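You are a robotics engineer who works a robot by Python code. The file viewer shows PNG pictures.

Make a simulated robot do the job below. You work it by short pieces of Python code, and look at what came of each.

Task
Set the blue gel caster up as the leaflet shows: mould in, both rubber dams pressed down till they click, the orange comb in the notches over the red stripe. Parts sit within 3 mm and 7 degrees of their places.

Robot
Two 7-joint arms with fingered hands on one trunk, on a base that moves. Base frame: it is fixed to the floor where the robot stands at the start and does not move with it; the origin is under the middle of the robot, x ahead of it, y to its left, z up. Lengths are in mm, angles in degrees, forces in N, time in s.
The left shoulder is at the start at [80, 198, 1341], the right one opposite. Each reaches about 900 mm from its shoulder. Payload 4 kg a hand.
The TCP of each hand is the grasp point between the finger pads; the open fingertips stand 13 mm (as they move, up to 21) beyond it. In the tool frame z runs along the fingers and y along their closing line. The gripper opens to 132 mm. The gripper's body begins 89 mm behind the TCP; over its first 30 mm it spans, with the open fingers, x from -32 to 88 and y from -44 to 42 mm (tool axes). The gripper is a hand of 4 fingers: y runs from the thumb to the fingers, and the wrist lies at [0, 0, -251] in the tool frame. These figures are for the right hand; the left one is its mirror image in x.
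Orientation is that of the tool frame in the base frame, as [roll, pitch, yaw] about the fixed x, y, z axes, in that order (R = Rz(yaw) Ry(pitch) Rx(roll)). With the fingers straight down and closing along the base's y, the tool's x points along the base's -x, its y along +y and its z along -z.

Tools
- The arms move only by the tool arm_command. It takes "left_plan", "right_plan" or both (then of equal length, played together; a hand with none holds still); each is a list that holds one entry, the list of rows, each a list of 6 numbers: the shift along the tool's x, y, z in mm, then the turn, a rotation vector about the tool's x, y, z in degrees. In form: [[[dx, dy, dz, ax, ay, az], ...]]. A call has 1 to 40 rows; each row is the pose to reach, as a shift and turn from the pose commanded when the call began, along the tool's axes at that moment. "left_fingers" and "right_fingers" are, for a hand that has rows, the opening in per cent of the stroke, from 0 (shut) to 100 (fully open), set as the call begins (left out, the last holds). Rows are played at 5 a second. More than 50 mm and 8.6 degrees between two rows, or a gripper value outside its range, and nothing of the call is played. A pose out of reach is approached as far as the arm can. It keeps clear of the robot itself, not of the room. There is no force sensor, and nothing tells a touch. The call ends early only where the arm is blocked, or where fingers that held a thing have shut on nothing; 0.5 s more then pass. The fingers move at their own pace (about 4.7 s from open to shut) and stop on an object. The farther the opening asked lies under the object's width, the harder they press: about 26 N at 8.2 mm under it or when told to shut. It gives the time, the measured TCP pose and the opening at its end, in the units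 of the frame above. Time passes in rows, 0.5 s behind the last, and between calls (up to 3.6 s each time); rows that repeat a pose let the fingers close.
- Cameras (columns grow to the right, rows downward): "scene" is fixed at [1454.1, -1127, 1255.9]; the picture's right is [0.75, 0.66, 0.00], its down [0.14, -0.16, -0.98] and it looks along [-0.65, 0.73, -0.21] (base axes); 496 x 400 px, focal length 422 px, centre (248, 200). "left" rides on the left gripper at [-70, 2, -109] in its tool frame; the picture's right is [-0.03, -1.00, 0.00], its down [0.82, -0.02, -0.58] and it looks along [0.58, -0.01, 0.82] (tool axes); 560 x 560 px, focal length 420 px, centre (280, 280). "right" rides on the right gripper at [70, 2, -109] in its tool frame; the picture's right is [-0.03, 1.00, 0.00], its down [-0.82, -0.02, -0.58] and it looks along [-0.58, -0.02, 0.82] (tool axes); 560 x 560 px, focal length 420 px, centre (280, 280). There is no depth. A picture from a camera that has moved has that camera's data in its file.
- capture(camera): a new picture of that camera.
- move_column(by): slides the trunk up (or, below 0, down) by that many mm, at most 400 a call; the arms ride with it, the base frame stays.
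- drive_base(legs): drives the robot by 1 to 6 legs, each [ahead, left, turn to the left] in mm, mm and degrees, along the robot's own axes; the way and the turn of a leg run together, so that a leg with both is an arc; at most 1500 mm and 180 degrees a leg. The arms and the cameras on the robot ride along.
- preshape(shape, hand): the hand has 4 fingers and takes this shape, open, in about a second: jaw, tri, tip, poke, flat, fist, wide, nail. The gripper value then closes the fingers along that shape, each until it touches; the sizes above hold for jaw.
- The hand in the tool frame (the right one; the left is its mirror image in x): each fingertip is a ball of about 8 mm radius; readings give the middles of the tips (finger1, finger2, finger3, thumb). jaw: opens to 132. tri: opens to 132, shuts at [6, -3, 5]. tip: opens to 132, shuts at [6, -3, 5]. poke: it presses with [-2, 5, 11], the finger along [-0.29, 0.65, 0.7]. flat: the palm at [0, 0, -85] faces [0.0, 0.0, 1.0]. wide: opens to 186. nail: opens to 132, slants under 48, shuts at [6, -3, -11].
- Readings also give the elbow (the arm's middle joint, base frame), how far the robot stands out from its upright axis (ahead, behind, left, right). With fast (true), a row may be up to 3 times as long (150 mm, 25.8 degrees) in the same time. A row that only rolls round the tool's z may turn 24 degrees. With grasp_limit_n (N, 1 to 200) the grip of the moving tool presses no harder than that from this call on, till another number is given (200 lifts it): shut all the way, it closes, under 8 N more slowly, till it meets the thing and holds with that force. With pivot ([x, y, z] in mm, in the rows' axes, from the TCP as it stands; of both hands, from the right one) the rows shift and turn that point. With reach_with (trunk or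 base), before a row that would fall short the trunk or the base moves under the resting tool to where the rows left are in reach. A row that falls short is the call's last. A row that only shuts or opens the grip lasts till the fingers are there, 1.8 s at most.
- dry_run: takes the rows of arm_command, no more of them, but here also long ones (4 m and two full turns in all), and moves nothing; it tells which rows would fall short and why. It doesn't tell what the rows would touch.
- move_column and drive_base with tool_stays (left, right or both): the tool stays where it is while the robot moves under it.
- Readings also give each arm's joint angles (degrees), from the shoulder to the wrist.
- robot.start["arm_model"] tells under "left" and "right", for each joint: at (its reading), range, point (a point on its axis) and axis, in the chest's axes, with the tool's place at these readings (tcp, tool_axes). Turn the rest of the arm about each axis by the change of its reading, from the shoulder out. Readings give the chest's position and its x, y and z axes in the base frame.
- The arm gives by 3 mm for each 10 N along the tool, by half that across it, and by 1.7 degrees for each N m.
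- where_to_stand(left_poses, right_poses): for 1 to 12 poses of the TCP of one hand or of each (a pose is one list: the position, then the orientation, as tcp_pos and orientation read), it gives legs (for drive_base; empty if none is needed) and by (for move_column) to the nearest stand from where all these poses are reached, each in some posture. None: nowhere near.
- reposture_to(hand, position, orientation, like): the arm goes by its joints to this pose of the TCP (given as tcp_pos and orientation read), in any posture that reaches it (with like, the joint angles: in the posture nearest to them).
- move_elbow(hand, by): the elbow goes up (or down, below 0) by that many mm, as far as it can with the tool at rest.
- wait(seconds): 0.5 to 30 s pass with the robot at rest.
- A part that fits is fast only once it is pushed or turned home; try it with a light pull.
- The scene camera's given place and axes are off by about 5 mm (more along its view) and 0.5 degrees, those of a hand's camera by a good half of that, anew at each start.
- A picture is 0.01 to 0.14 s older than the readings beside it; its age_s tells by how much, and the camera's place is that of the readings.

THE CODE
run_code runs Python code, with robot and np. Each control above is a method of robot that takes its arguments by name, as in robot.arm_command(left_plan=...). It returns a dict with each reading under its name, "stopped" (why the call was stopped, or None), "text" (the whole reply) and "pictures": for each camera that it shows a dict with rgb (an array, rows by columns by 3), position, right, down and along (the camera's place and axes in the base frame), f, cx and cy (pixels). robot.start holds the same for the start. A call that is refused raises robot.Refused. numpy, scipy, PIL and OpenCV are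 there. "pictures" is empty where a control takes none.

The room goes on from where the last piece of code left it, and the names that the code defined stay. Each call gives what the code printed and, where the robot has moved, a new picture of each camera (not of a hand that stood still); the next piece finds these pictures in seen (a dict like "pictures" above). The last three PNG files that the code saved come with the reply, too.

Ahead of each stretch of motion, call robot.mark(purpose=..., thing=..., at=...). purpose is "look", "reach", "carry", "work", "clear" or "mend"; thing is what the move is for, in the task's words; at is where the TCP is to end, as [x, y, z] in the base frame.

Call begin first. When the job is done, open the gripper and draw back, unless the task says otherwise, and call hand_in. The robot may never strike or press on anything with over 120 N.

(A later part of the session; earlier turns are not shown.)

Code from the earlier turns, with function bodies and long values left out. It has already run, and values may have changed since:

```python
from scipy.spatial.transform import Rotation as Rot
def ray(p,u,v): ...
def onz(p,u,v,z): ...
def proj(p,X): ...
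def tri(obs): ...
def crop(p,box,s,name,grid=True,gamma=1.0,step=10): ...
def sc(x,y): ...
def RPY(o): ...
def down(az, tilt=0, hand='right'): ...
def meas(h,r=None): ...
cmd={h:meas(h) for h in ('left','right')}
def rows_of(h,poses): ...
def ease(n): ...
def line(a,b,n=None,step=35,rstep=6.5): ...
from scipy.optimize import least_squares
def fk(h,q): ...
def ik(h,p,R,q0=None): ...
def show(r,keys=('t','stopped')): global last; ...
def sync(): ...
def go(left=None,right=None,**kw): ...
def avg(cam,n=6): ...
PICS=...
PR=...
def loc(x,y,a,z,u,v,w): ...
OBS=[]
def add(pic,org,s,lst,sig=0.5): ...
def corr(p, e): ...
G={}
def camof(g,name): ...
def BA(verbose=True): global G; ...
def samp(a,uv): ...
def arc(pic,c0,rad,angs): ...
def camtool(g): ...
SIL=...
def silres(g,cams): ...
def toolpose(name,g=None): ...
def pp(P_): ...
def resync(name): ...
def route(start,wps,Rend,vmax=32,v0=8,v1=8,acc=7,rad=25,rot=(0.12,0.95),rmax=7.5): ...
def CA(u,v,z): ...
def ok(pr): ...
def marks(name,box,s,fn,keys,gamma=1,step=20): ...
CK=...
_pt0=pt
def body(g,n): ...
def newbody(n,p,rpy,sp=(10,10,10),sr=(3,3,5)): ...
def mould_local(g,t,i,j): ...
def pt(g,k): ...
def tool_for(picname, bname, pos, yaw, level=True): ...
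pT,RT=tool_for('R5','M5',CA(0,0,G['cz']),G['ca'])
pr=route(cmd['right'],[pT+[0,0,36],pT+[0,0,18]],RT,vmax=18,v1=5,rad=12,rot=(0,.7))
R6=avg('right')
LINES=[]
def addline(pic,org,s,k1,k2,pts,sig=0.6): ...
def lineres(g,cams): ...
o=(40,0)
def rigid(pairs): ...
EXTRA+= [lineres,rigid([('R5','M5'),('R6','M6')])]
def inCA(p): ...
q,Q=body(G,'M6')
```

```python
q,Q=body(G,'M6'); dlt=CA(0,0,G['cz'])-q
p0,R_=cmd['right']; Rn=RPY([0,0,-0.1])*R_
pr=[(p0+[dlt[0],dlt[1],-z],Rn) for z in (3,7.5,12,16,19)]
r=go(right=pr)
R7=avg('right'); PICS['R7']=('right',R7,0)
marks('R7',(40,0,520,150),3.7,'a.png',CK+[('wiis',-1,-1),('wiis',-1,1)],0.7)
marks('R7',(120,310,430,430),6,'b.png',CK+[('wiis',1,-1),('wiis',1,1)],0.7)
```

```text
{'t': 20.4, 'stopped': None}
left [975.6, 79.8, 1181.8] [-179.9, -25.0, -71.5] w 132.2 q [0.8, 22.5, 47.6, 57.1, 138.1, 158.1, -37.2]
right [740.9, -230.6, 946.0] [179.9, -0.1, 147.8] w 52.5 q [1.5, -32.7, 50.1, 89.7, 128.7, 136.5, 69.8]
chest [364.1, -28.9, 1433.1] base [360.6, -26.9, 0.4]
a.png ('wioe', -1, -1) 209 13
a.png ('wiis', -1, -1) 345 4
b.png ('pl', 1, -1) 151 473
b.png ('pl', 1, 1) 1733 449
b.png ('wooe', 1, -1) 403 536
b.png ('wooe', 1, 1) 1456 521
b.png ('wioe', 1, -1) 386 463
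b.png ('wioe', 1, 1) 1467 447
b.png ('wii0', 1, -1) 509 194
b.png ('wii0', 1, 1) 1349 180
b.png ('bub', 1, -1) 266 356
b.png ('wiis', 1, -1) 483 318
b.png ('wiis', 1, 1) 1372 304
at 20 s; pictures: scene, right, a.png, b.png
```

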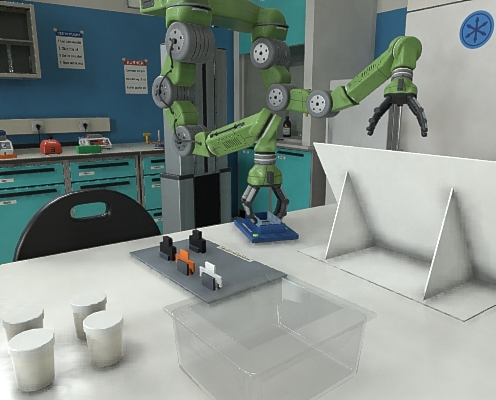

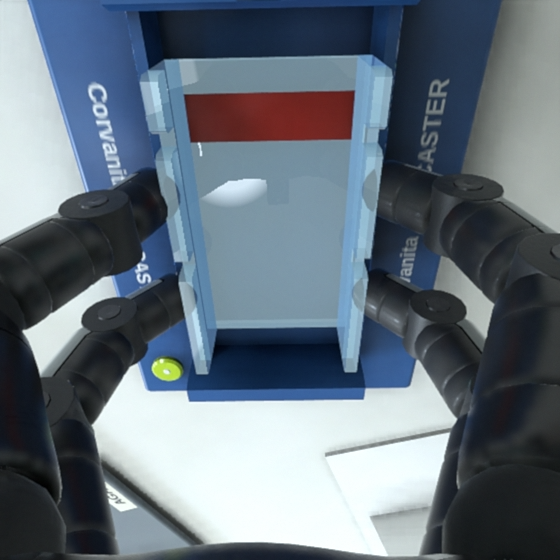

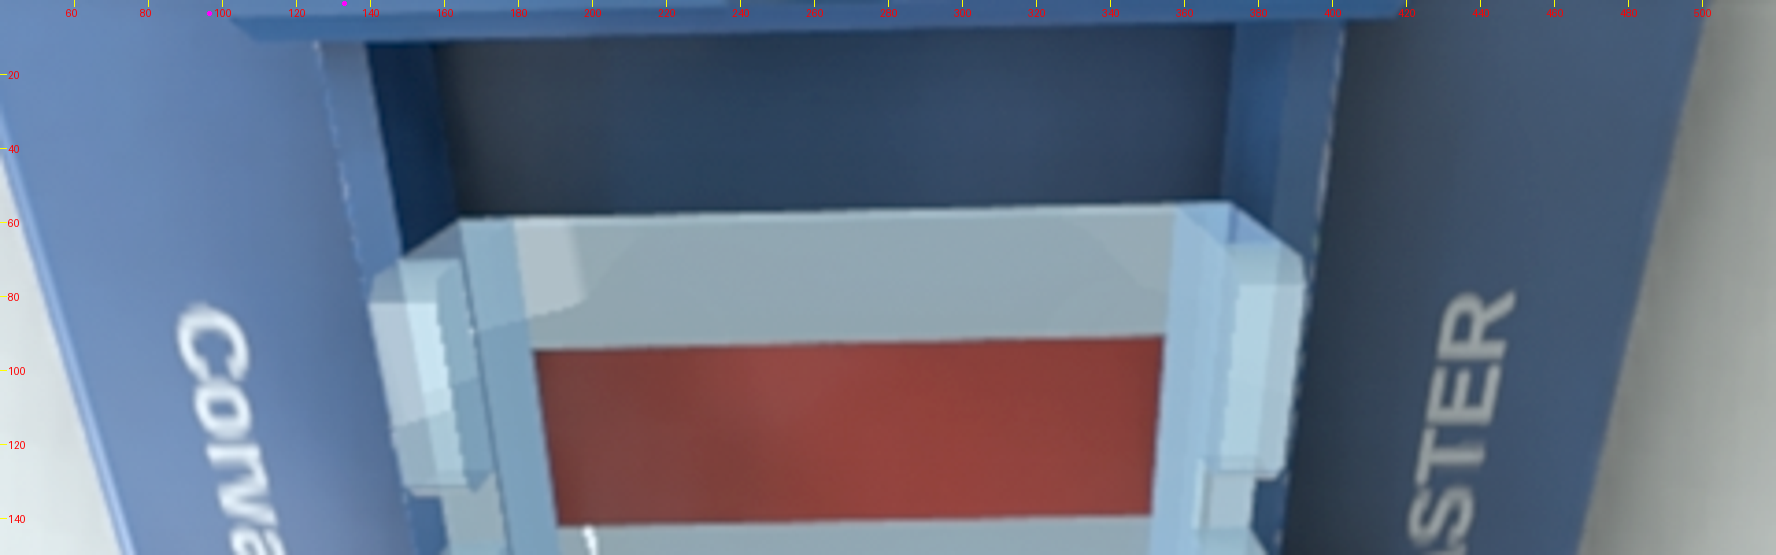

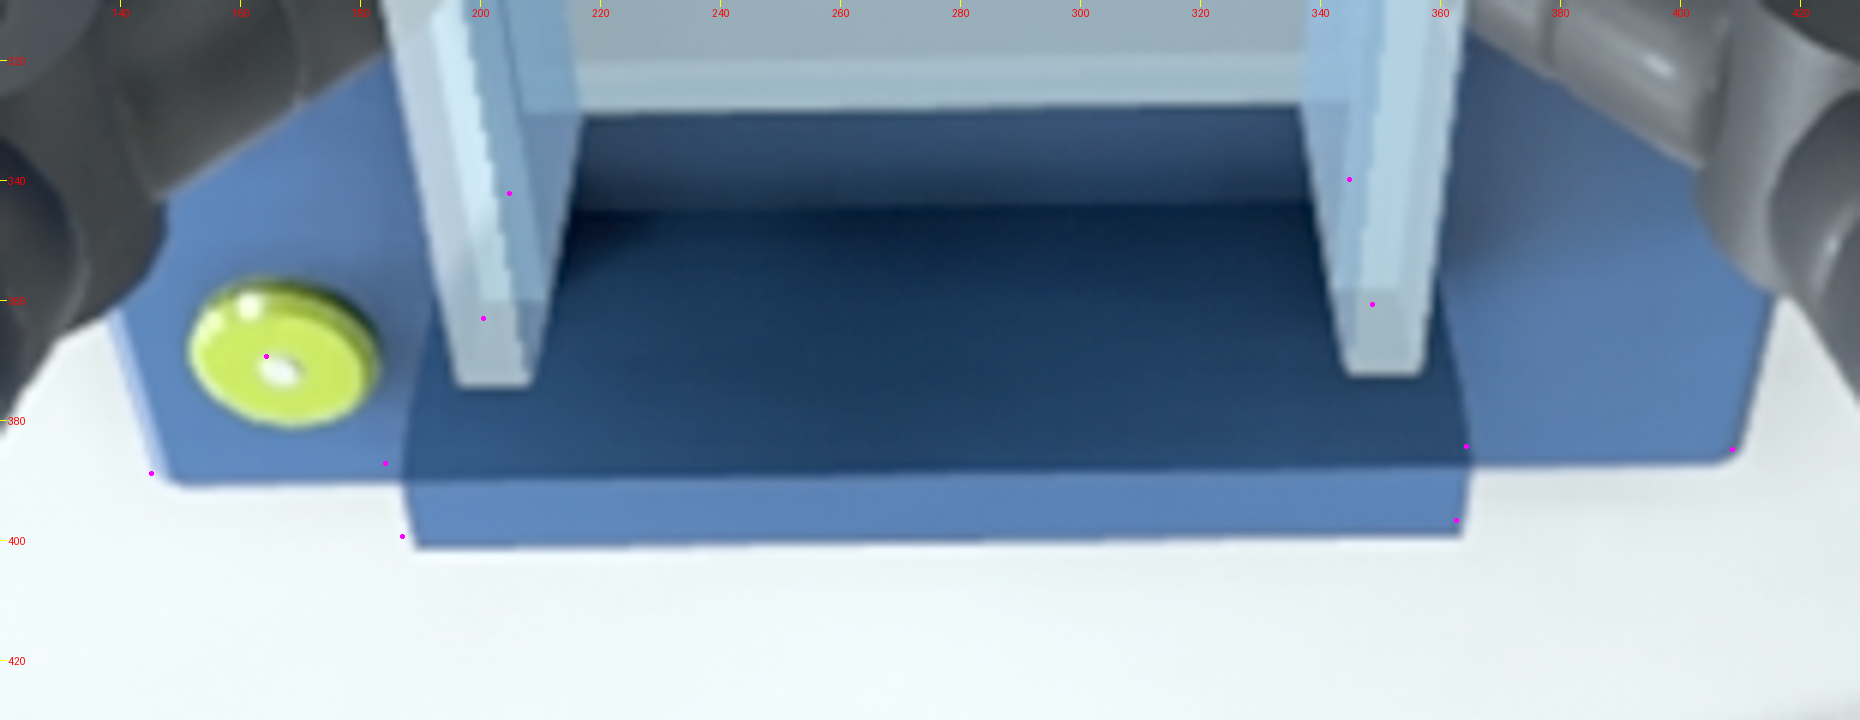

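```python
PR['mb']=(2,1)
def mould_local(g,t,i,j):
    L,W,H,c,ft,wt=g['mL']/2,g['mW']/2,g['mH'],g['mc'],g['ft'],g['wt']
    return np.array({'b':(i*L,j*W,g['mb']),'t':(i*(L-c),j*W,H),'ti':(i*(L-c),j*(W-wt),H),'c':(i*L,j*W,H-c),'f':(i*L,j*(W-wt),ft),'s':(g['s0'] if i<0 else g['s1'],j*(W-wt),ft+.2)}[t])
o=(40,0)
addline('R7',o,3.7,('wiss',-1,-1),('wiss',1,-1),[(316,44),(358,250)],1)
addline('R7',o,3.7,('wiss',-1,1),('wiss',1,1),[(1344,26),(1317,240)],1)
addline('R7',o,3.7,('wiis',-1,-1),('wiis',1,-1),[(365,44),(402,250)])
addline('R7',o,3.7,('wiis',-1,1),('wiis',1,1),[(1290,28),(1272,210)],1)
addline('R7',o,3.7,('wib0',-1,-1),('wib0',1,-1),[(434,46),(458,212)])
addline('R7',o,3.7,('wib0',-1,1),('wib0',1,1),[(1234,28),(1221,198)])
addline('R7',o,3.7,('pl',-1,-1),('pl',1,-1),[(0,137),(118,552)],1)
addline('R7',o,3.7,('pl',-1,1),('pl',1,1),[(1707,4),(1578,552)],1)
addline('R7',o,3.7,('wioe',-1,-1),('wioe',-1,1),[(400,42),(800,33),(1200,25)])
add('R7',(120,310),6,[(('bub',1,-1),(279,371)),(('pl',1,-1),(168,488)),(('pl',1,1),(1738,463)),(('wooe',1,-1),(415,549)),(('wioe',1,-1),(401,483)),(('wooe',1,1),(1463,537)),(('wioe',1,1),(1473,466))],0.6)
addline('R7',(120,310),6,('wib0',1,-1),('wib0',1,1),[(600,211),(1290,201)])
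newbody('M7',CA(0,0,G['cz']),[0,0,G['ca']],sr=(.15,.15,5))
add('R7',o,3.7,[(('M','M7')+k,v) for k,v in [(('b',-1,-1),(460,218)),(('b',-1,1),(1230,201)),(('t',-1,-1),(368,304)),(('t',-1,1),(1305,283)),(('s',-1,-1),(533,351)),(('s',-1,1),(1165,336)),(('s',1,-1),(558,526)),(('s',1,1),(1151,514))]],0.6)
add('R7',(120,310),6,[(('M','M7')+k,v) for k,v in [(('t',1,-1),(457,387)),(('t',1,1),(1423,376)),(('ti',1,-1),(532,386)),(('ti',1,1),(1346,377)),(('f',1,-1),(583,115)),(('f',1,1),(1298,103))]],0.6)
EXTRA.append(lambda g,c:np.array([(g['M7Z']-g['cz'])/.3]))
BA()
q,Q=body(G,'M7');print('mould in caster',inCA(q),Q.as_euler('xyz',degrees=True)-[0,0,G['ca']]); print(pp(toolpose('R7')),pp(cmd['right']))
```

```text
rms 0.566860157511002
  out R2 ('wiss', 1, -1) [-2.76  2.04]
zt 906.86±0.89; tx 794.77±0.61; ty -517.62±0.48; ta -9.75±0.13; tL 339.14±0.98; tW 197.83±0.70; mx 869.47±0.45; my -500.40±0.36; ma -9.81±0.11; mL 100.73±0.34; mW 58.48±0.19; mH 30.27±0.40; ax 726.72±0.36; ay -470.70±0.35; aa -9.96±0.25; bx 713.14±0.46; by -549.26±0.52; ba -10.52±0.51; dL 57.63±0.26; dT 11.42±0.22; dH 32.32±0.53; dl 27.06±0.24; dt 9.98±0.24; dh 49.96±0.48; ox 809.05±0.79; oy -581.11±0.68; oa -10.02±0.59; oL 72.55±1.24; oT 3.99±0.48; oH 32.83±0.72; ol 30.10±1.48; oh 48.52±0.62; cx 741.94±0.30; cy -230.15±0.26; ca -32.70±0.08; cz 916.65±0.86; cL 186.97±0.45; cW 127.71±0.31; Lo 141.04±0.49; Li 126.47±0.32; Wo 70.85±0.25; Wi 62.08±0.28; He 25.22±0.22; Hs 12.38±0.43; bu 75.64±0.23; bv 50.32±0.19; bh 4.06±0.30; cT 12.04±0.73; tipr 7.84±0.13; tipz -0.29±0.68; mc 1.25±0.06; ft 4.29±0.47; wt 4.25±0.06; s0 -41.17±0.15; s1 -27.29±0.12; M4X 870.33±0.47; M4Y -498.39±0.39; M4Z 906.67±0.91; M4r 0.13±0.21; M4p -0.33±0.17; M4w -10.03±0.12; M5X 709.68±0.35; M5Y -215.25±0.30; M5Z 972.68±0.89; M5r -0.06±0.17; M5p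 -0.25±0.14; M5w -33.17±0.10; Ws 68.98±0.33; Wb 59.25±0.20; M6X 741.32±0.35; M6Y -228.54±0.29; M6Z 932.63±0.89; M6r 0.11±0.18; M6p 0.26±0.15; M6w -32.57±0.10; mb 3.81±0.45; M7X 741.71±0.35; M7Y -229.39±0.29; M7Z 916.80±0.89; M7r 0.02±0.12; M7p -0.10±0.12; M7w -32.70±0.11; scene0 2.01±2.52; scene1 3.37±2.77; scene2 -1.18±2.68; scene3 -0.51±0.15; scene4 0.47±0.13; scene5 0.05±0.18; left0 2.39±1.78; left1 -0.53±1.56; left2 1.29±1.69; left3 0.16±0.14; left4 0.04±0.15; left5 -0.01±0.17; right0 2.70±0.23; right1 1.55±0.44; right2 2.76±0.67; right3 -0.07±0.07; right4 -0.11±0.08; right5 0.24±0.06; odo0 0.49±1.27; odo1 -1.94±1.54; odo2 0.10±0.11
mould in caster [-0.6   0.52  0.15] [ 0.02 -0.1   0.  ]
[ 741.3  -229.61  945.36 -179.99   -0.14  147.86] [ 741.06 -231.66  942.39  179.99   -0.16  147.79]
at 20 s; pictures: none, as the robot has not moved
```

```python
robot.mark(purpose='clear',thing='mould',at=CA(-10,-12,990).tolist())
p0,R_=cmd['right']
p1=p0+[0,0.8,3]
r=go(right=[(p1,R_)],right_fingers=54)
r=go(right=route(cmd['right'],[p1+[0,0,22],CA(-10,-12,990)],down(G['ca']+6),vmax=20,v0=10,v1=10,rad=10,rot=(.4,1)))
r=robot.preshape(shape='tip',hand='right'); show(r); print(r['right_fingertips'])
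```

```text
{'t': 21.1, 'stopped': None}
left [976.9, 81.0, 1181.3] [-180.0, -25.0, -71.4] w 132.2 q [0.8, 22.6, 47.6, 57.0, 138.0, 158.1, -37.2]
right [740.7, -229.2, 945.6] [180.0, -0.3, 147.9] w 56.8 q [1.4, -33.1, 50.4, 89.8, 128.4, 137.0, 69.6]
chest [365.4, -28.4, 1432.5] base [360.7, -26.9, 0.4]
{'t': 22.7, 'stopped': None}
left [976.6, 81.3, 1181.5] [-180.0, -25.0, -71.4] w 132.2 q [0.8, 22.6, 47.6, 57.0, 138.0, 158.1, -37.2]
right [726.9, -231.8, 992.3] [179.8, -0.3, 153.2] w 70.8 q [2.3, -40.8, 61.9, 91.0, 121.2, 146.6, 56.1]
chest [364.9, -28.1, 1432.5] base [360.6, -26.9, 0.4]
{'t': 23.6, 'stopped': None}
left [976.7, 81.3, 1181.4] [-179.9, -25.0, -71.4] w 132.2 q [0.8, 22.5, 47.6, 57.1, 138.0, 158.1, -37.2]
right [727.2, -231.8, 992.2] [179.9, -0.3, 153.2] w 126.2 q [2.3, -40.8, 61.9, 90.9, 121.2, 146.6, 56.1]
chest [365.2, -28.1, 1432.5] base [360.7, -26.9, 0.4]
[[18.4, 73.3, 6.3], [-17.5, 72.3, 5.6], [-17.4, -73.4, 5.7], [19.0, -73.3, 5.1]]
at 24 s; pictures: scene, right
```

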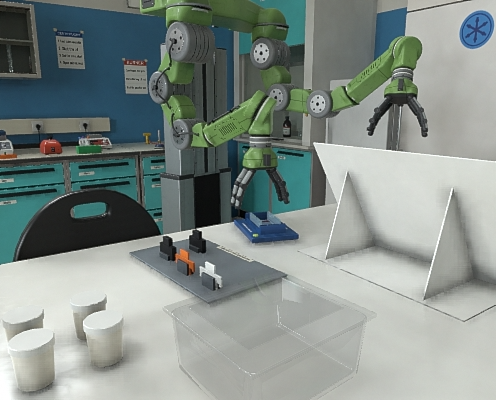

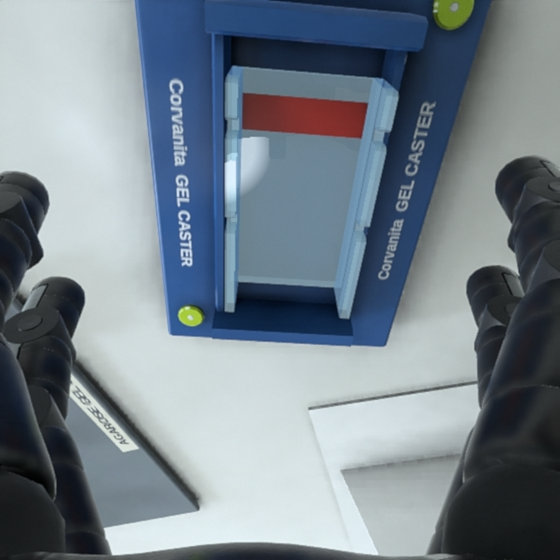

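```python
R8=avg('right'); PICS['R8']=('right',R8,0)
MK=lambda b:[('M',b,t,i,j) for t in ('b','t','s','f') for i in (-1,1) for j in (-1,1)]
marks('R8',(190,0,480,160),6,'a.png',CK+MK('M7'),0.7)
marks('R8',(155,255,405,360),7,'b.png',CK+MK('M7'),0.7)
print('board corner',tri([(camof(G,'L1'),408,443),(camof(G,'S'),314,143),(camof(G,'L2'),89,416)]))
```

```text
a.png ('wooe', -1, -1) 114 59
a.png ('wooe', -1, 1) 1450 176
a.png ('wioe', -1, -1) 117 220
a.png ('wioe', -1, 1) 1413 330
a.png ('wii0', -1, -1) 243 184
a.png ('wii0', -1, 1) 1230 269
a.png ('bub', -1, 1) 1614 66
a.png ('M', 'M7', 'b', -1, -1) 273 416
a.png ('M', 'M7', 'b', -1, 1) 1180 490
a.png ('M', 'M7', 't', -1, -1) 232 520
a.png ('M', 'M7', 't', -1, 1) 1274 603
a.png ('M', 'M7', 's', -1, -1) 335 578
a.png ('M', 'M7', 's', -1, 1) 1089 637
a.png ('M', 'M7', 's', 1, -1) 329 794
a.png ('M', 'M7', 's', 1, 1) 1049 848
a.png ('M', 'M7', 'f', -1, -1) 339 423
a.png ('M', 'M7', 'f', -1, 1) 1116 486
b.png ('pl', 1, -1) 121 573
b.png ('pl', 1, 1) 1633 653
b.png ('wooe', 1, -1) 423 600
b.png ('wooe', 1, 1) 1394 650
b.png ('wioe', 1, -1) 422 524
b.png ('wioe', 1, 1) 1412 577
b.png ('wii0', 1, -1) 518 309
b.png ('wii0', 1, 1) 1308 354
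b.png ('bub', 1, -1) 267 451
b.png ('M', 'M7', 'b', 1, -1) 545 201
b.png ('M', 'M7', 'b', 1, 1) 1327 247
b.png ('M', 'M7', 't', 1, -1) 510 417
b.png ('M', 'M7', 't', 1, 1) 1380 465
b.png ('M', 'M7', 'f', 1, -1) 602 208
b.png ('M', 'M7', 'f', 1, 1) 1271 247
board corner (array([ 912.84, -260.19, 1165.83]), [array([0.3, 0. ]), array([-0.5, -0.7]), array([ 1.2, -1.8])])
at 24 s; pictures: a.png, b.png
```

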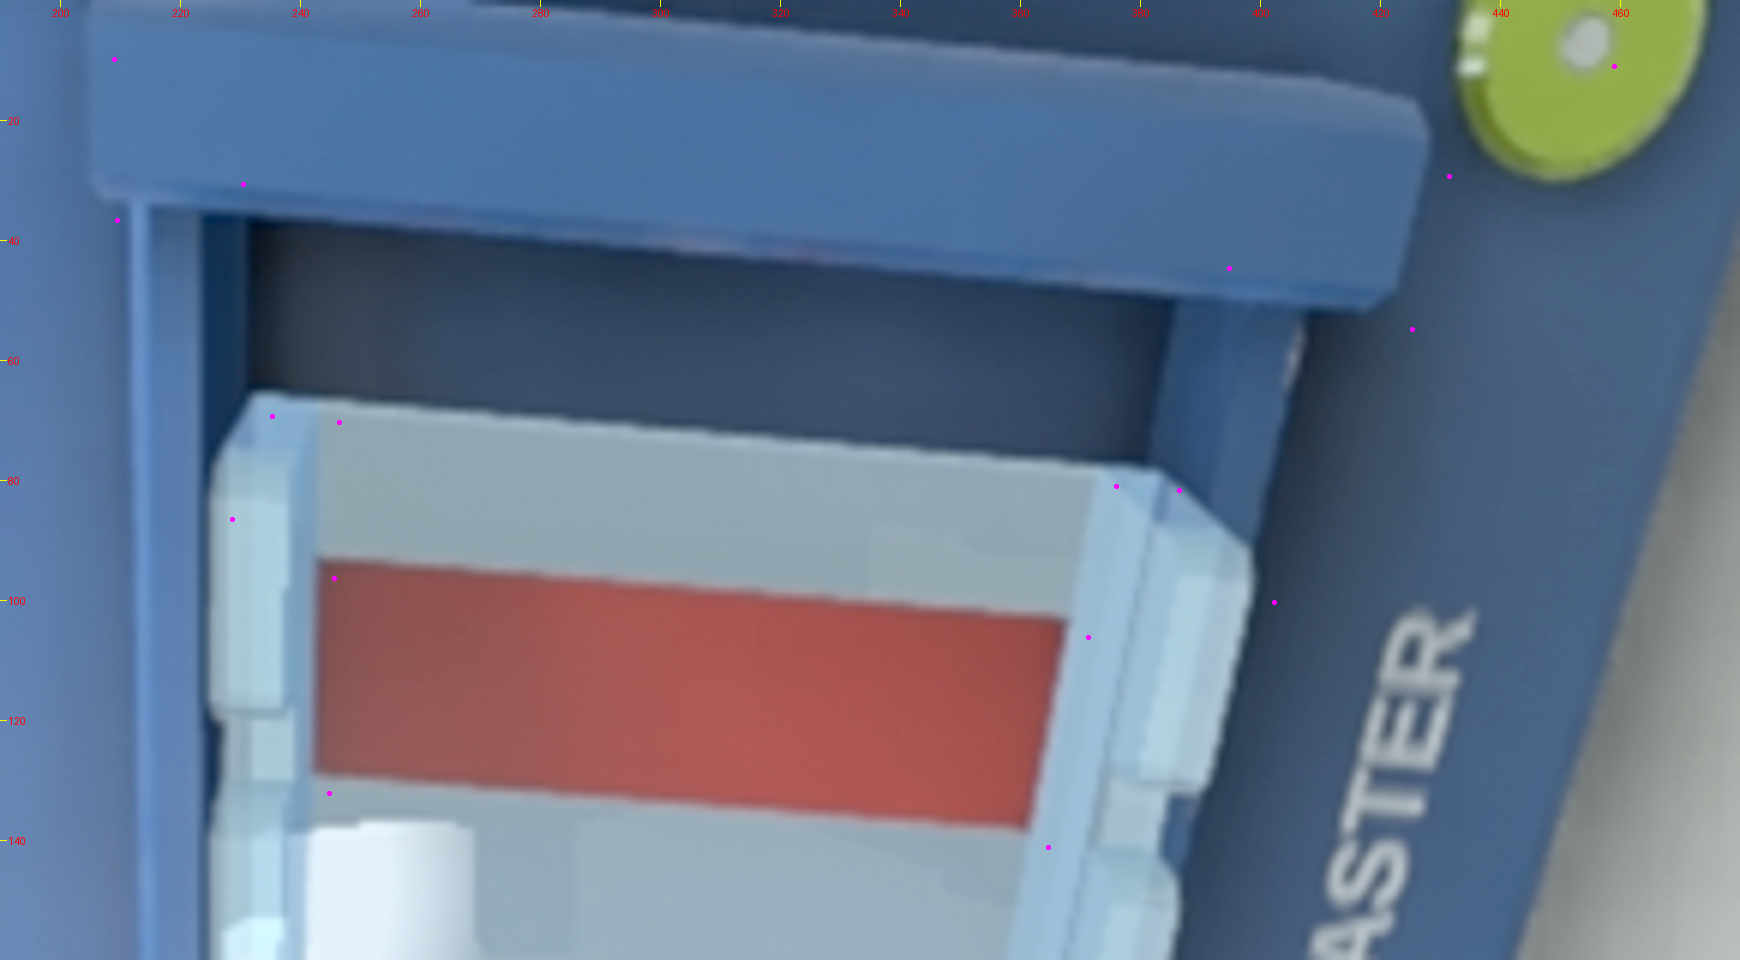

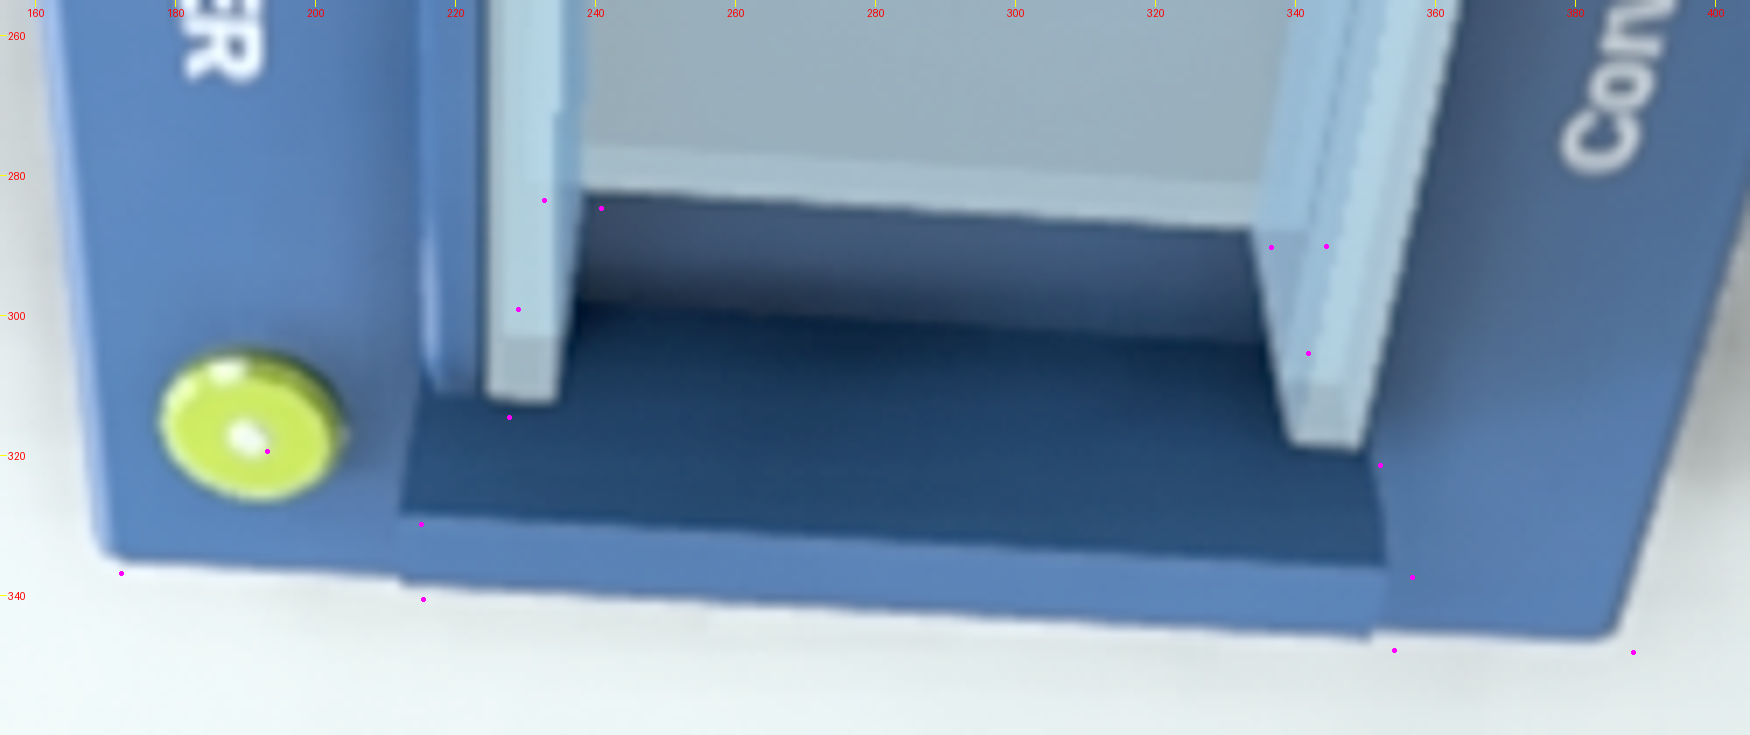

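```python
import inspect
PR['Lt']=(128,5)
ren=lambda k:(('wtoe',)+k[1:] if k[0]=='wioe' and k[1]==1 else k)
OBS[:]=[(p,ren(k),uv,s) for p,k,uv,s in OBS if not(p=='R2' and k==('wiss',1,-1))]
LINES[:]=[(p,ren(a),ren(b),uv,s) for p,a,b,uv,s in LINES]
def BA(verbose=True,free=None):
    global G
    pr=dict(PR)
    for c,(a,b) in {'scene':(5,.5),'left':(2.5,.3),'right':(2.5,.3)}.items():
        for i in range(6): pr.setdefault(f'{c}{i}',(0,a if i<3 else b))
    for n,(c,p,_) in PICS.items():
        if c!='scene':
            for i in range(6): pr[f'{n}_{i}']=(0,.6 if i<3 else .1)
    pr['odo0']=pr['odo1']=(0,4);pr['odo2']=(0,.3)
    g0={k:G.get(k,pr[k][0]) for k in pr}
    K=[k for k in pr if free is None or k not in G or any(k==f_ or (f_[-1]=='*' and k.startswith(f_[:-1])) for f_ in free)]
    x0=np.array([pr[k][0] for k in K],float);sg=np.array([pr[k][1] for k in K],float)
    def f(x):
        g=dict(g0);g.update(zip(K,x));cams={n:camof(g,n) for n in PICS}
        return np.concatenate([(proj(cams[n],pt(g,k))-uv)/s for n,k,uv,s in OBS]+[e(g,cams) for e in EXTRA]+[(x-x0)/sg])
    s=least_squares(f,[g0[k] for k in K],loss='soft_l1',f_scale=2,x_scale=np.minimum(sg,1),max_nfev=12)
    G=dict(g0);G.update(zip(K,s.x)); sd=np.sqrt(np.diag(np.linalg.inv(s.jac.T@s.jac)))
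    res=s.fun[:2*len(OBS)].reshape(-1,2)
    print('rms',np.sqrt((res**2).mean()))
    for o,r_ in zip(OBS,res):
        if np.abs(r_).max()>2.5: print('  out',o[0],o[1],r_*o[3])
    if verbose: print('; '.join(f'{k} {G[k]:.2f}±{d:.2f}' for k,d in zip(K,sd) if not(k[-2]=='_' and k[-1].isdigit()) and not k.startswith(('scene','left','odo','M4','M5','M6','M7'))))
newbody('M8',CA(0,0,G['cz']),[0,0,G['ca']],sr=(.1,.1,5))
add('R8',(190,0),6,[(('wooe',-1,-1),(88,25)),(('wooe',-1,1),(1431,139)),(('wtoe',-1,-1),(90,182)),(('wtoe',-1,1),(1397,292)),(('bub',-1,1),(1586,44))]+
 [(('M','M8')+k,v) for k,v in [(('b',-1,-1),(252,392)),(('b',-1,1),(1160,468)),(('t',-1,-1),(210,493)),(('t',-1,1),(1256,579)),(('s',-1,-1),(317,556)),(('s',-1,1),(1069,619)),(('s',1,-1),(312,773)),(('s',1,1),(1029,830))]],0.6)
addline('R8',(190,0),6,('wioe',-1,-1),('wioe',-1,1),[(270,216),(1150,293)])
add('R8',(155,255),7,[(('pl',1,-1),(98,559)),(('pl',1,1),(1615,641)),(('wooe',1,-1),(401,584)),(('wooe',1,1),(1371,639)),(('wtoe',1,-1),(399,513)),(('wtoe',1,1),(1388,568)),(('bub',1,-1),(247,438))]+
 [(('M','M8')+k,v) for k,v in [(('t',1,-1),(486,400)),(('t',1,1),(1361,451)),(('ti',1,-1),(556,404)),(('ti',1,1),(1291,447)),(('f',1,-1),(584,190)),(('f',1,1),(1252,230))]],0.6)
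addline('R8',(155,255),7,('wib0',1,-1),('wib0',1,1),[(600,301),(1250,343)],1)
import time;t0=time.time()
EXTRA.append(lambda g,c:np.array([(g['M8Z']-g['cz'])/.2]))
BA();print(time.time()-t0)
q,Q=body(G,'M8');print('mould in caster',inCA(q),Q.as_euler('xyz',degrees=True)-[0,0,G['ca']]); print(pp(toolpose('R8')),pp(cmd['right']))
Ra=down(-9.9)
hov=np.array([G['ax'],G['ay'],992])-Ra.apply([6,-3,0])
pr=route(cmd['right'],[hov],Ra,vmax=22,rot=(0,.9)); print(len(pr))
if ok(pr):
    robot.mark(purpose='reach',thing='rubber dam',at=[hov[0],hov[1],953])
    r=go(right=pr,right_fingers=24); print(r['right_fingertips'])
```

```text
rms 0.49456769106229714
zt 906.76±0.92; tx 794.61±0.67; ty -517.67±0.57; ta -9.75±0.13; tL 339.04±1.05; tW 197.82±0.73; mx 869.27±0.57; my -500.44±0.49; ma -9.81±0.12; mL 100.73±0.35; mW 58.48±0.19; mH 30.31±0.40; ax 726.68±0.45; ay -470.77±0.46; aa -9.96±0.26; bx 713.08±0.55; by -549.34±0.62; ba -10.44±0.53; dL 57.59±0.27; dT 11.42±0.22; dH 32.28±0.54; dl 27.03±0.24; dt 9.98±0.24; dh 49.93±0.48; ox 808.90±0.85; oy -581.15±0.78; oa -10.06±0.60; oL 72.52±1.25; oT 3.99±0.48; oH 32.84±0.72; ol 30.11±1.48; oh 48.51±0.63; cx 741.63±0.37; cy -230.21±0.33; ca -32.70±0.09; cz 916.73±0.89; cL 186.93±0.50; cW 127.69±0.34; Lo 142.20±0.42; Li 126.10±0.35; Wo 71.09±0.22; Wi 62.05±0.29; He 24.64±0.22; Hs 12.39±0.43; bu 75.75±0.22; bv 50.20±0.18; bh 3.89±0.27; cT 12.29±0.73; tipr 7.84±0.13; tipz -0.29±0.68; mc 1.25±0.06; ft 4.33±0.47; wt 4.27±0.05; s0 -41.17±0.14; s1 -27.29±0.12; Ws 68.99±0.35; Wb 59.23±0.21; mb 3.80±0.45; Lt 128.03±0.38; M8X 741.22±0.42; M8Y -229.24±0.35; M8Z 916.78±0.91; M8r 0.00±0.09; M8p -0.03±0.09; M8w -32.75±0.12; right0 2.67±0.24; right1 1.62±0.44; right2 2.75±0.67; right3 -0.05±0.07; right4 -0.10±0.09; right5 0.24±0.06
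5.5405590534210205
mould in caster [-0.87  0.59  0.04] [ 0.   -0.03 -0.05]
[ 726.82 -232.97  990.54  179.8    -0.11  153.34] [ 727.04 -234.85  990.   -180.      0.    153.3 ]
12
every row is in reach
{'t': 26.8, 'stopped': None}
left [977.3, 80.2, 1184.0] [-179.9, -25.0, -71.5] w 132.2 q [0.8, 22.6, 48.9, 56.2, 137.2, 159.2, -38.0]
right [733.8, -469.5, 991.1] [179.7, -0.2, 170.4] w 32.2 q [41.1, -21.3, 63.9, 67.6, 124.0, 143.0, 3.0]
chest [365.0, -29.1, 1428.1] base [360.7, -26.9, 0.4]
[[18.4, 23.1, 5.8], [-18.0, 23.4, 4.7], [-17.8, -23.7, 5.5], [18.3, -23.9, 4.8]]
at 27 s; pictures: scene, right
```

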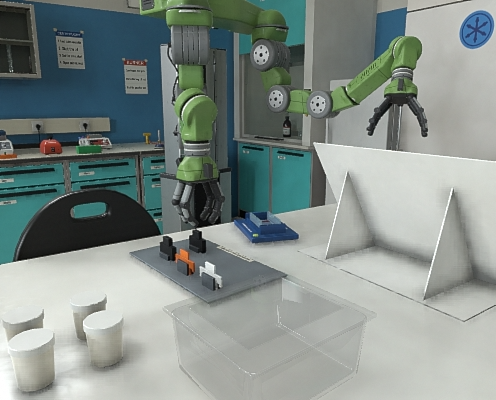

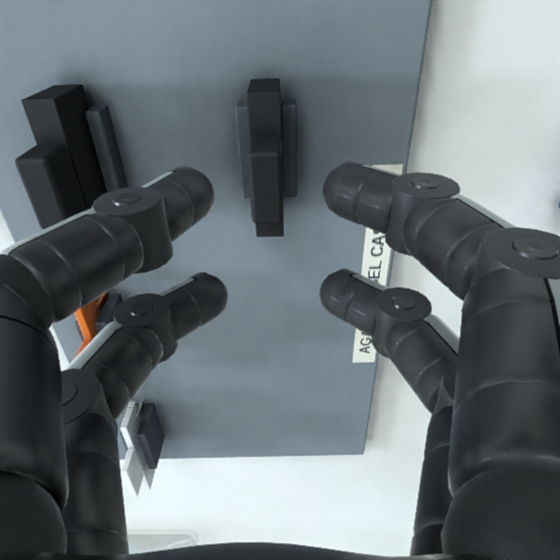

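```python
R9=avg('right'); PICS['R9']=('right',R9,0); S9=avg('scene')
DK=[(n,i,j) for n in ('a','at','b','bt') for i in (-1,1) for j in (-1,1)]
marks('R9',(200,65,340,250),7,'a.png',DK,0.5)
marks('R9',(0,70,140,240),7,'b.png',DK,0.5)
crop(S9,(150,165,250,285),10,'c.png',gamma=.6)
```

```text
a.png ('a', -1, -1) 334 230
a.png ('a', -1, 1) 561 225
a.png ('a', 1, -1) 396 1228
a.png ('a', 1, 1) 582 1223
a.png ('at', -1, -1) 350 647
a.png ('at', -1, 1) 556 642
a.png ('at', 1, -1) 382 1143
a.png ('at', 1, 1) 567 1139
b.png ('b', -1, -1) 165 238
b.png ('b', -1, 1) 390 235
b.png ('bt', -1, -1) 115 655
b.png ('bt', -1, 1) 320 651
b.png ('bt', 1, -1) 303 1144
b.png ('bt', 1, 1) 488 1142
at 27 s; pictures: a.png, b.png, c.png
```

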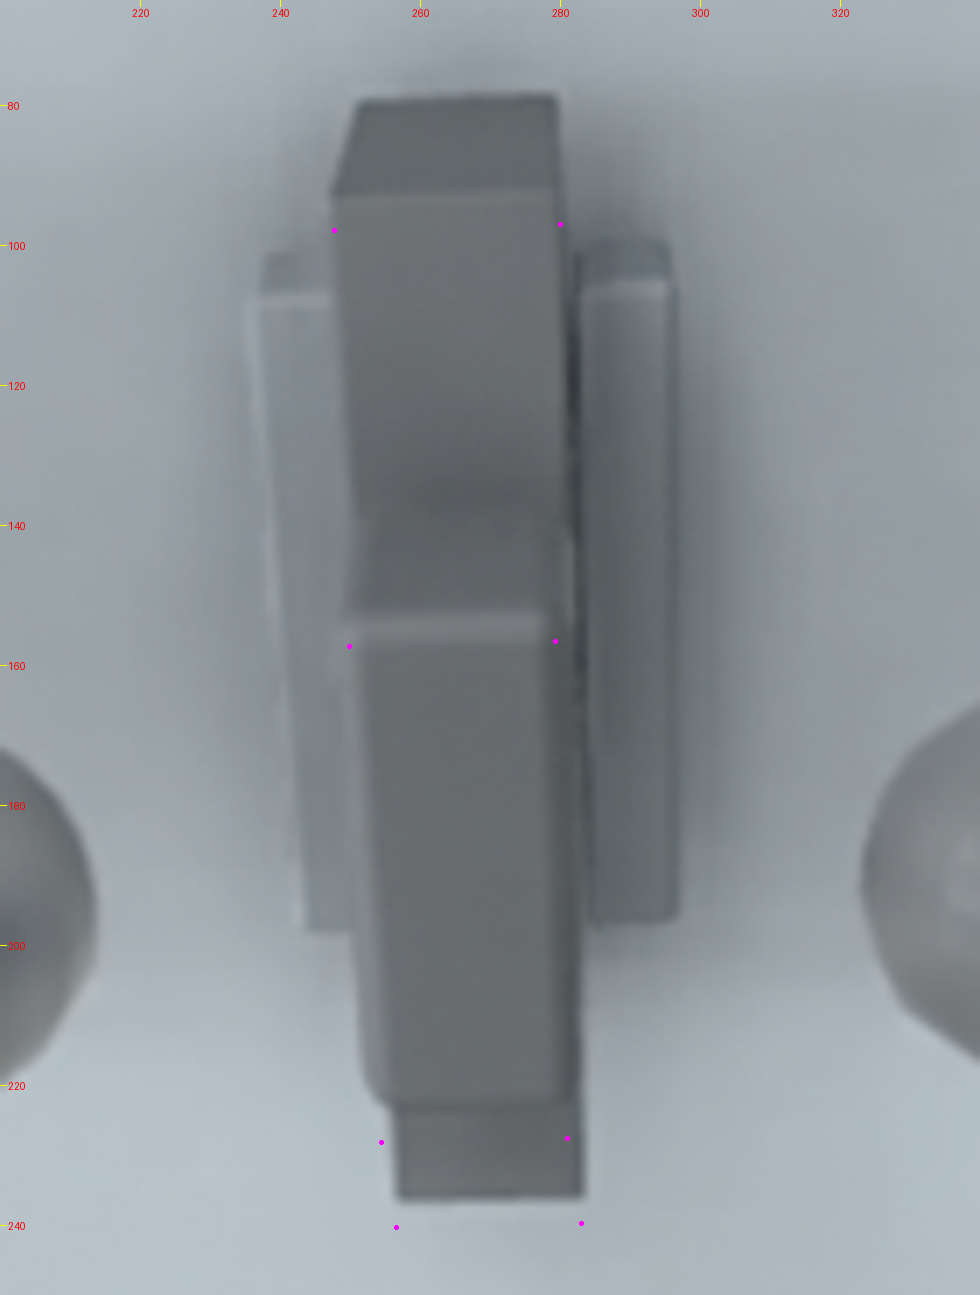

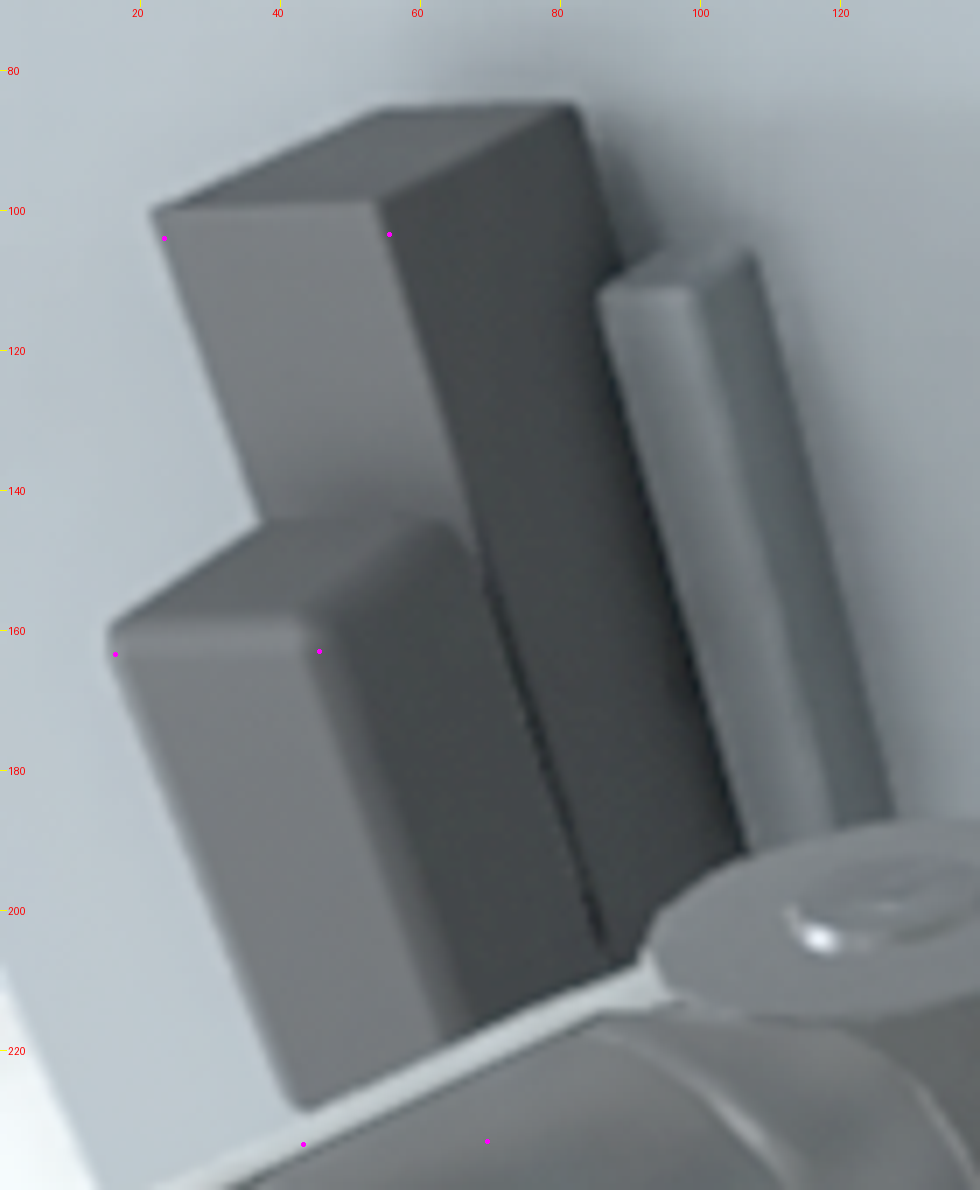

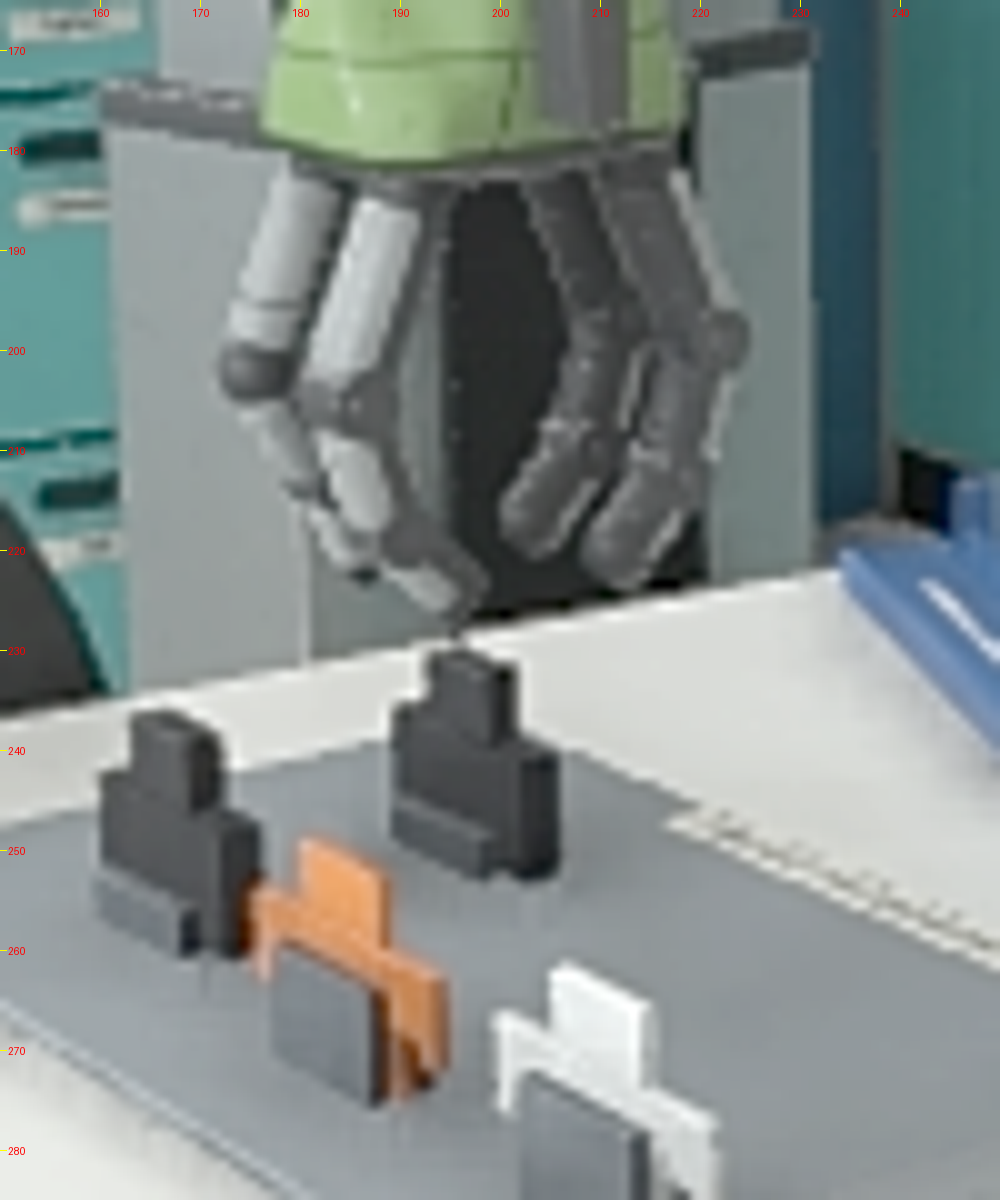

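```python
add('R9',(200,65),7,[(('a',-1,-1),(330,196)),(('a',-1,1),(561,190)),(('a',1,-1),(396,1202)),(('a',1,1),(586,1198)),(('at',-1,-1),(342,617)),(('at',-1,1),(555,612)),(('at',1,-1),(372,1111)),(('at',1,1),(570,1106))],0.6)
add('R9',(0,70),7,[(('b',-1,-1),(149,210)),(('b',-1,1),(376,203)),(('bt',-1,-1),(104,626)),(('bt',-1,1),(310,620)),(('bt',1,-1),(290,1114))],0.6)
add('R9',(200,65),7,[(('a',-1,-1,0.04),(358,100)),(('a',-1,1,0.04),(558,93))],1.2)
add('R9',(0,70),7,[(('b',-1,-1,0.04),(380,106)),(('b',-1,1,0.04),(580,102))],1.2)
add('R9',(0,0),1,[(('tray',1,1),(363.5,454))],1.2)
SIL+=[([18,-23.7,5],arc(R9,(186,195),28,range(-100,41,20))),([-18,-23.7,5],arc(R9,(204,296),24,range(-100,41,20))),
     ([18,23.7,5],arc(R9,(351,190),28,range(130,231,20))),([-18,23.7,5],arc(R9,(344,292),24,range(140,261,20)))]
BA()
print(pp(toolpose('R9')),pp(cmd['right']))
resync('R9')
tgt=np.array([G['ax'],G['ay'],G['zt']+G['dH']+7.5+5]);Ra=down(G['aa']);print(tgt)
robot.mark(purpose='reach',thing='rubber dam',at=tgt.tolist())
r=go(right=route(cmd['right'],[tgt+[0,0,20],tgt],Ra,vmax=15,v1=6,rad=10,rot=(0,.6)))
r=go(right=[cmd['right']],right_fingers=0,grasp_limit_n=12); print(r['right_fingertips'])
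```

```text
rms 0.5428024769576365
  out R9 ('b', -1, -1, 0.04) [ 3.1  -1.61]
zt 906.56±0.89; tx 793.86±0.64; ty -517.64±0.52; ta -9.78±0.13; tL 339.77±1.03; tW 198.02±0.72; mx 869.19±0.54; my -500.50±0.45; ma -9.83±0.12; mL 100.83±0.34; mW 58.54±0.19; mH 29.99±0.39; ax 726.61±0.40; ay -470.89±0.38; aa -9.90±0.18; bx 712.95±0.45; by -549.94±0.53; ba -10.00±0.29; dL 57.67±0.21; dT 11.57±0.15; dH 31.35±0.47; dl 26.90±0.16; dt 10.26±0.15; dh 49.04±0.45; ox 808.79±0.82; oy -581.55±0.73; oa -9.94±0.60; oL 72.62±1.25; oT 3.99±0.49; oH 32.23±0.72; ol 30.11±1.49; oh 48.00±0.62; cx 741.57±0.35; cy -230.22±0.32; ca -32.72±0.09; cz 916.34±0.86; cL 186.82±0.49; cW 127.60±0.33; Lo 142.11±0.41; Li 126.01±0.34; Wo 71.04±0.21; Wi 61.99±0.29; He 24.62±0.22; Hs 12.39±0.43; bu 75.70±0.21; bv 50.17±0.17; bh 3.85±0.27; cT 12.34±0.73; tipr 8.00±0.08; tipz -0.33±0.68; mc 1.25±0.06; ft 3.99±0.46; wt 4.27±0.05; s0 -41.21±0.14; s1 -27.32±0.11; Ws 68.92±0.34; Wb 59.18±0.21; mb 3.44±0.44; Lt 127.95±0.37; M8X 741.29±0.40; M8Y -229.31±0.34; M8Z 916.40±0.88; M8r 0.00±0.09; M8p -0.04±0.09; M8w -32.77±0.12; right0 2.68±0.21; right1 1.45±0.44; right2 3.16±0.64; right3 -0.06±0.07; right4 -0.10±0.08; right5 0.25±0.06
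[ 733.45 -470.14  989.94  179.66   -0.16  170.43] [ 733.1  -468.85  992.   -180.      0.    170.1 ]
[ 726.61 -470.89  950.41]
{'t': 27.9, 'stopped': None}
left [977.3, 80.5, 1184.0] [-179.9, -25.0, -71.4] w 132.2 q [0.8, 22.6, 48.8, 56.1, 137.2, 159.2, -38.0]
right [726.9, -469.2, 953.4] [180.0, 0.1, 169.9] w 32.2 q [41.6, -20.5, 55.9, 71.0, 129.8, 134.8, 8.8]
chest [364.9, -28.9, 1428.1] base [360.7, -26.9, 0.4]
{'t': 30.0, 'stopped': None}
left [977.2, 80.4, 1184.1] [-179.9, -25.0, -71.5] w 132.2 q [0.8, 22.6, 48.8, 56.1, 137.2, 159.2, -38.0]
right [726.7, -469.0, 953.4] [180.0, 0.1, 169.9] w 6.7 q [41.6, -20.6, 55.9, 71.0, 129.8, 134.8, 8.8]
chest [364.8, -28.9, 1428.1] base [360.7, -26.9, 0.4]
[[17.7, 10.4, 4.2], [-17.5, 8.6, 4.4], [-18.3, -9.0, 4.6], [18.8, -9.0, 3.1]]
at 30 s; pictures: scene, right
```

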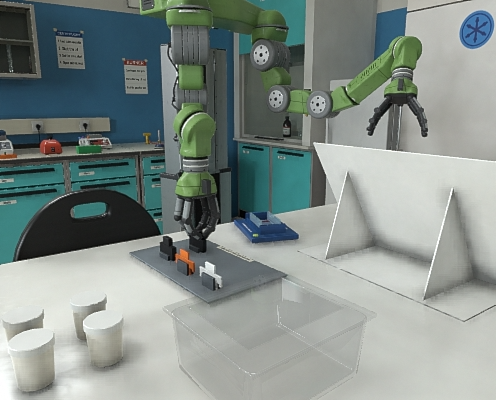

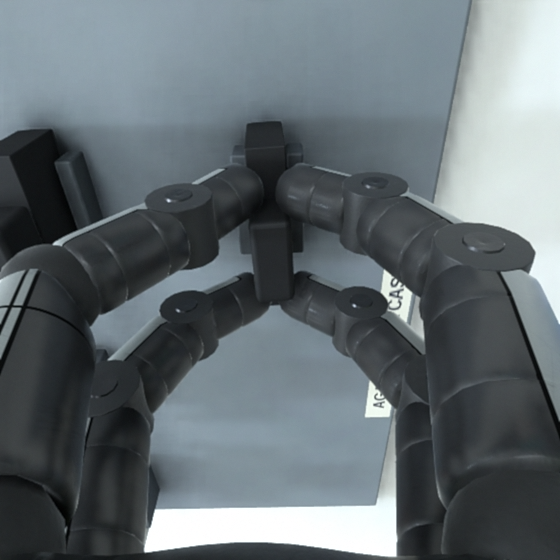

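```python
R10=avg('right'); PICS['R10']=('right',R10,0); S10=avg('scene')
marks('R10',(195,105,345,325),6,'a.png',DK,0.5)
marks('R10',(0,110,120,260),7,'b.png',DK,0.5)
crop(S10,(165,200,235,265),14,'c.png',gamma=.5)
print(pp(toolpose('R10')))
```

```text
a.png ('a', -1, -1) 290 257
a.png ('a', -1, 1) 528 249
a.png ('a', 1, -1) 368 1189
a.png ('a', 1, 1) 555 1184
a.png ('at', -1, -1) 305 713
a.png ('at', -1, 1) 527 706
a.png ('at', 1, -1) 346 1170
a.png ('at', 1, 1) 542 1165
b.png ('b', -1, 1) 70 323
[ 726.04 -469.54  952.78  179.99    0.14  169.92]
at 30 s; pictures: a.png, b.png, c.png
```

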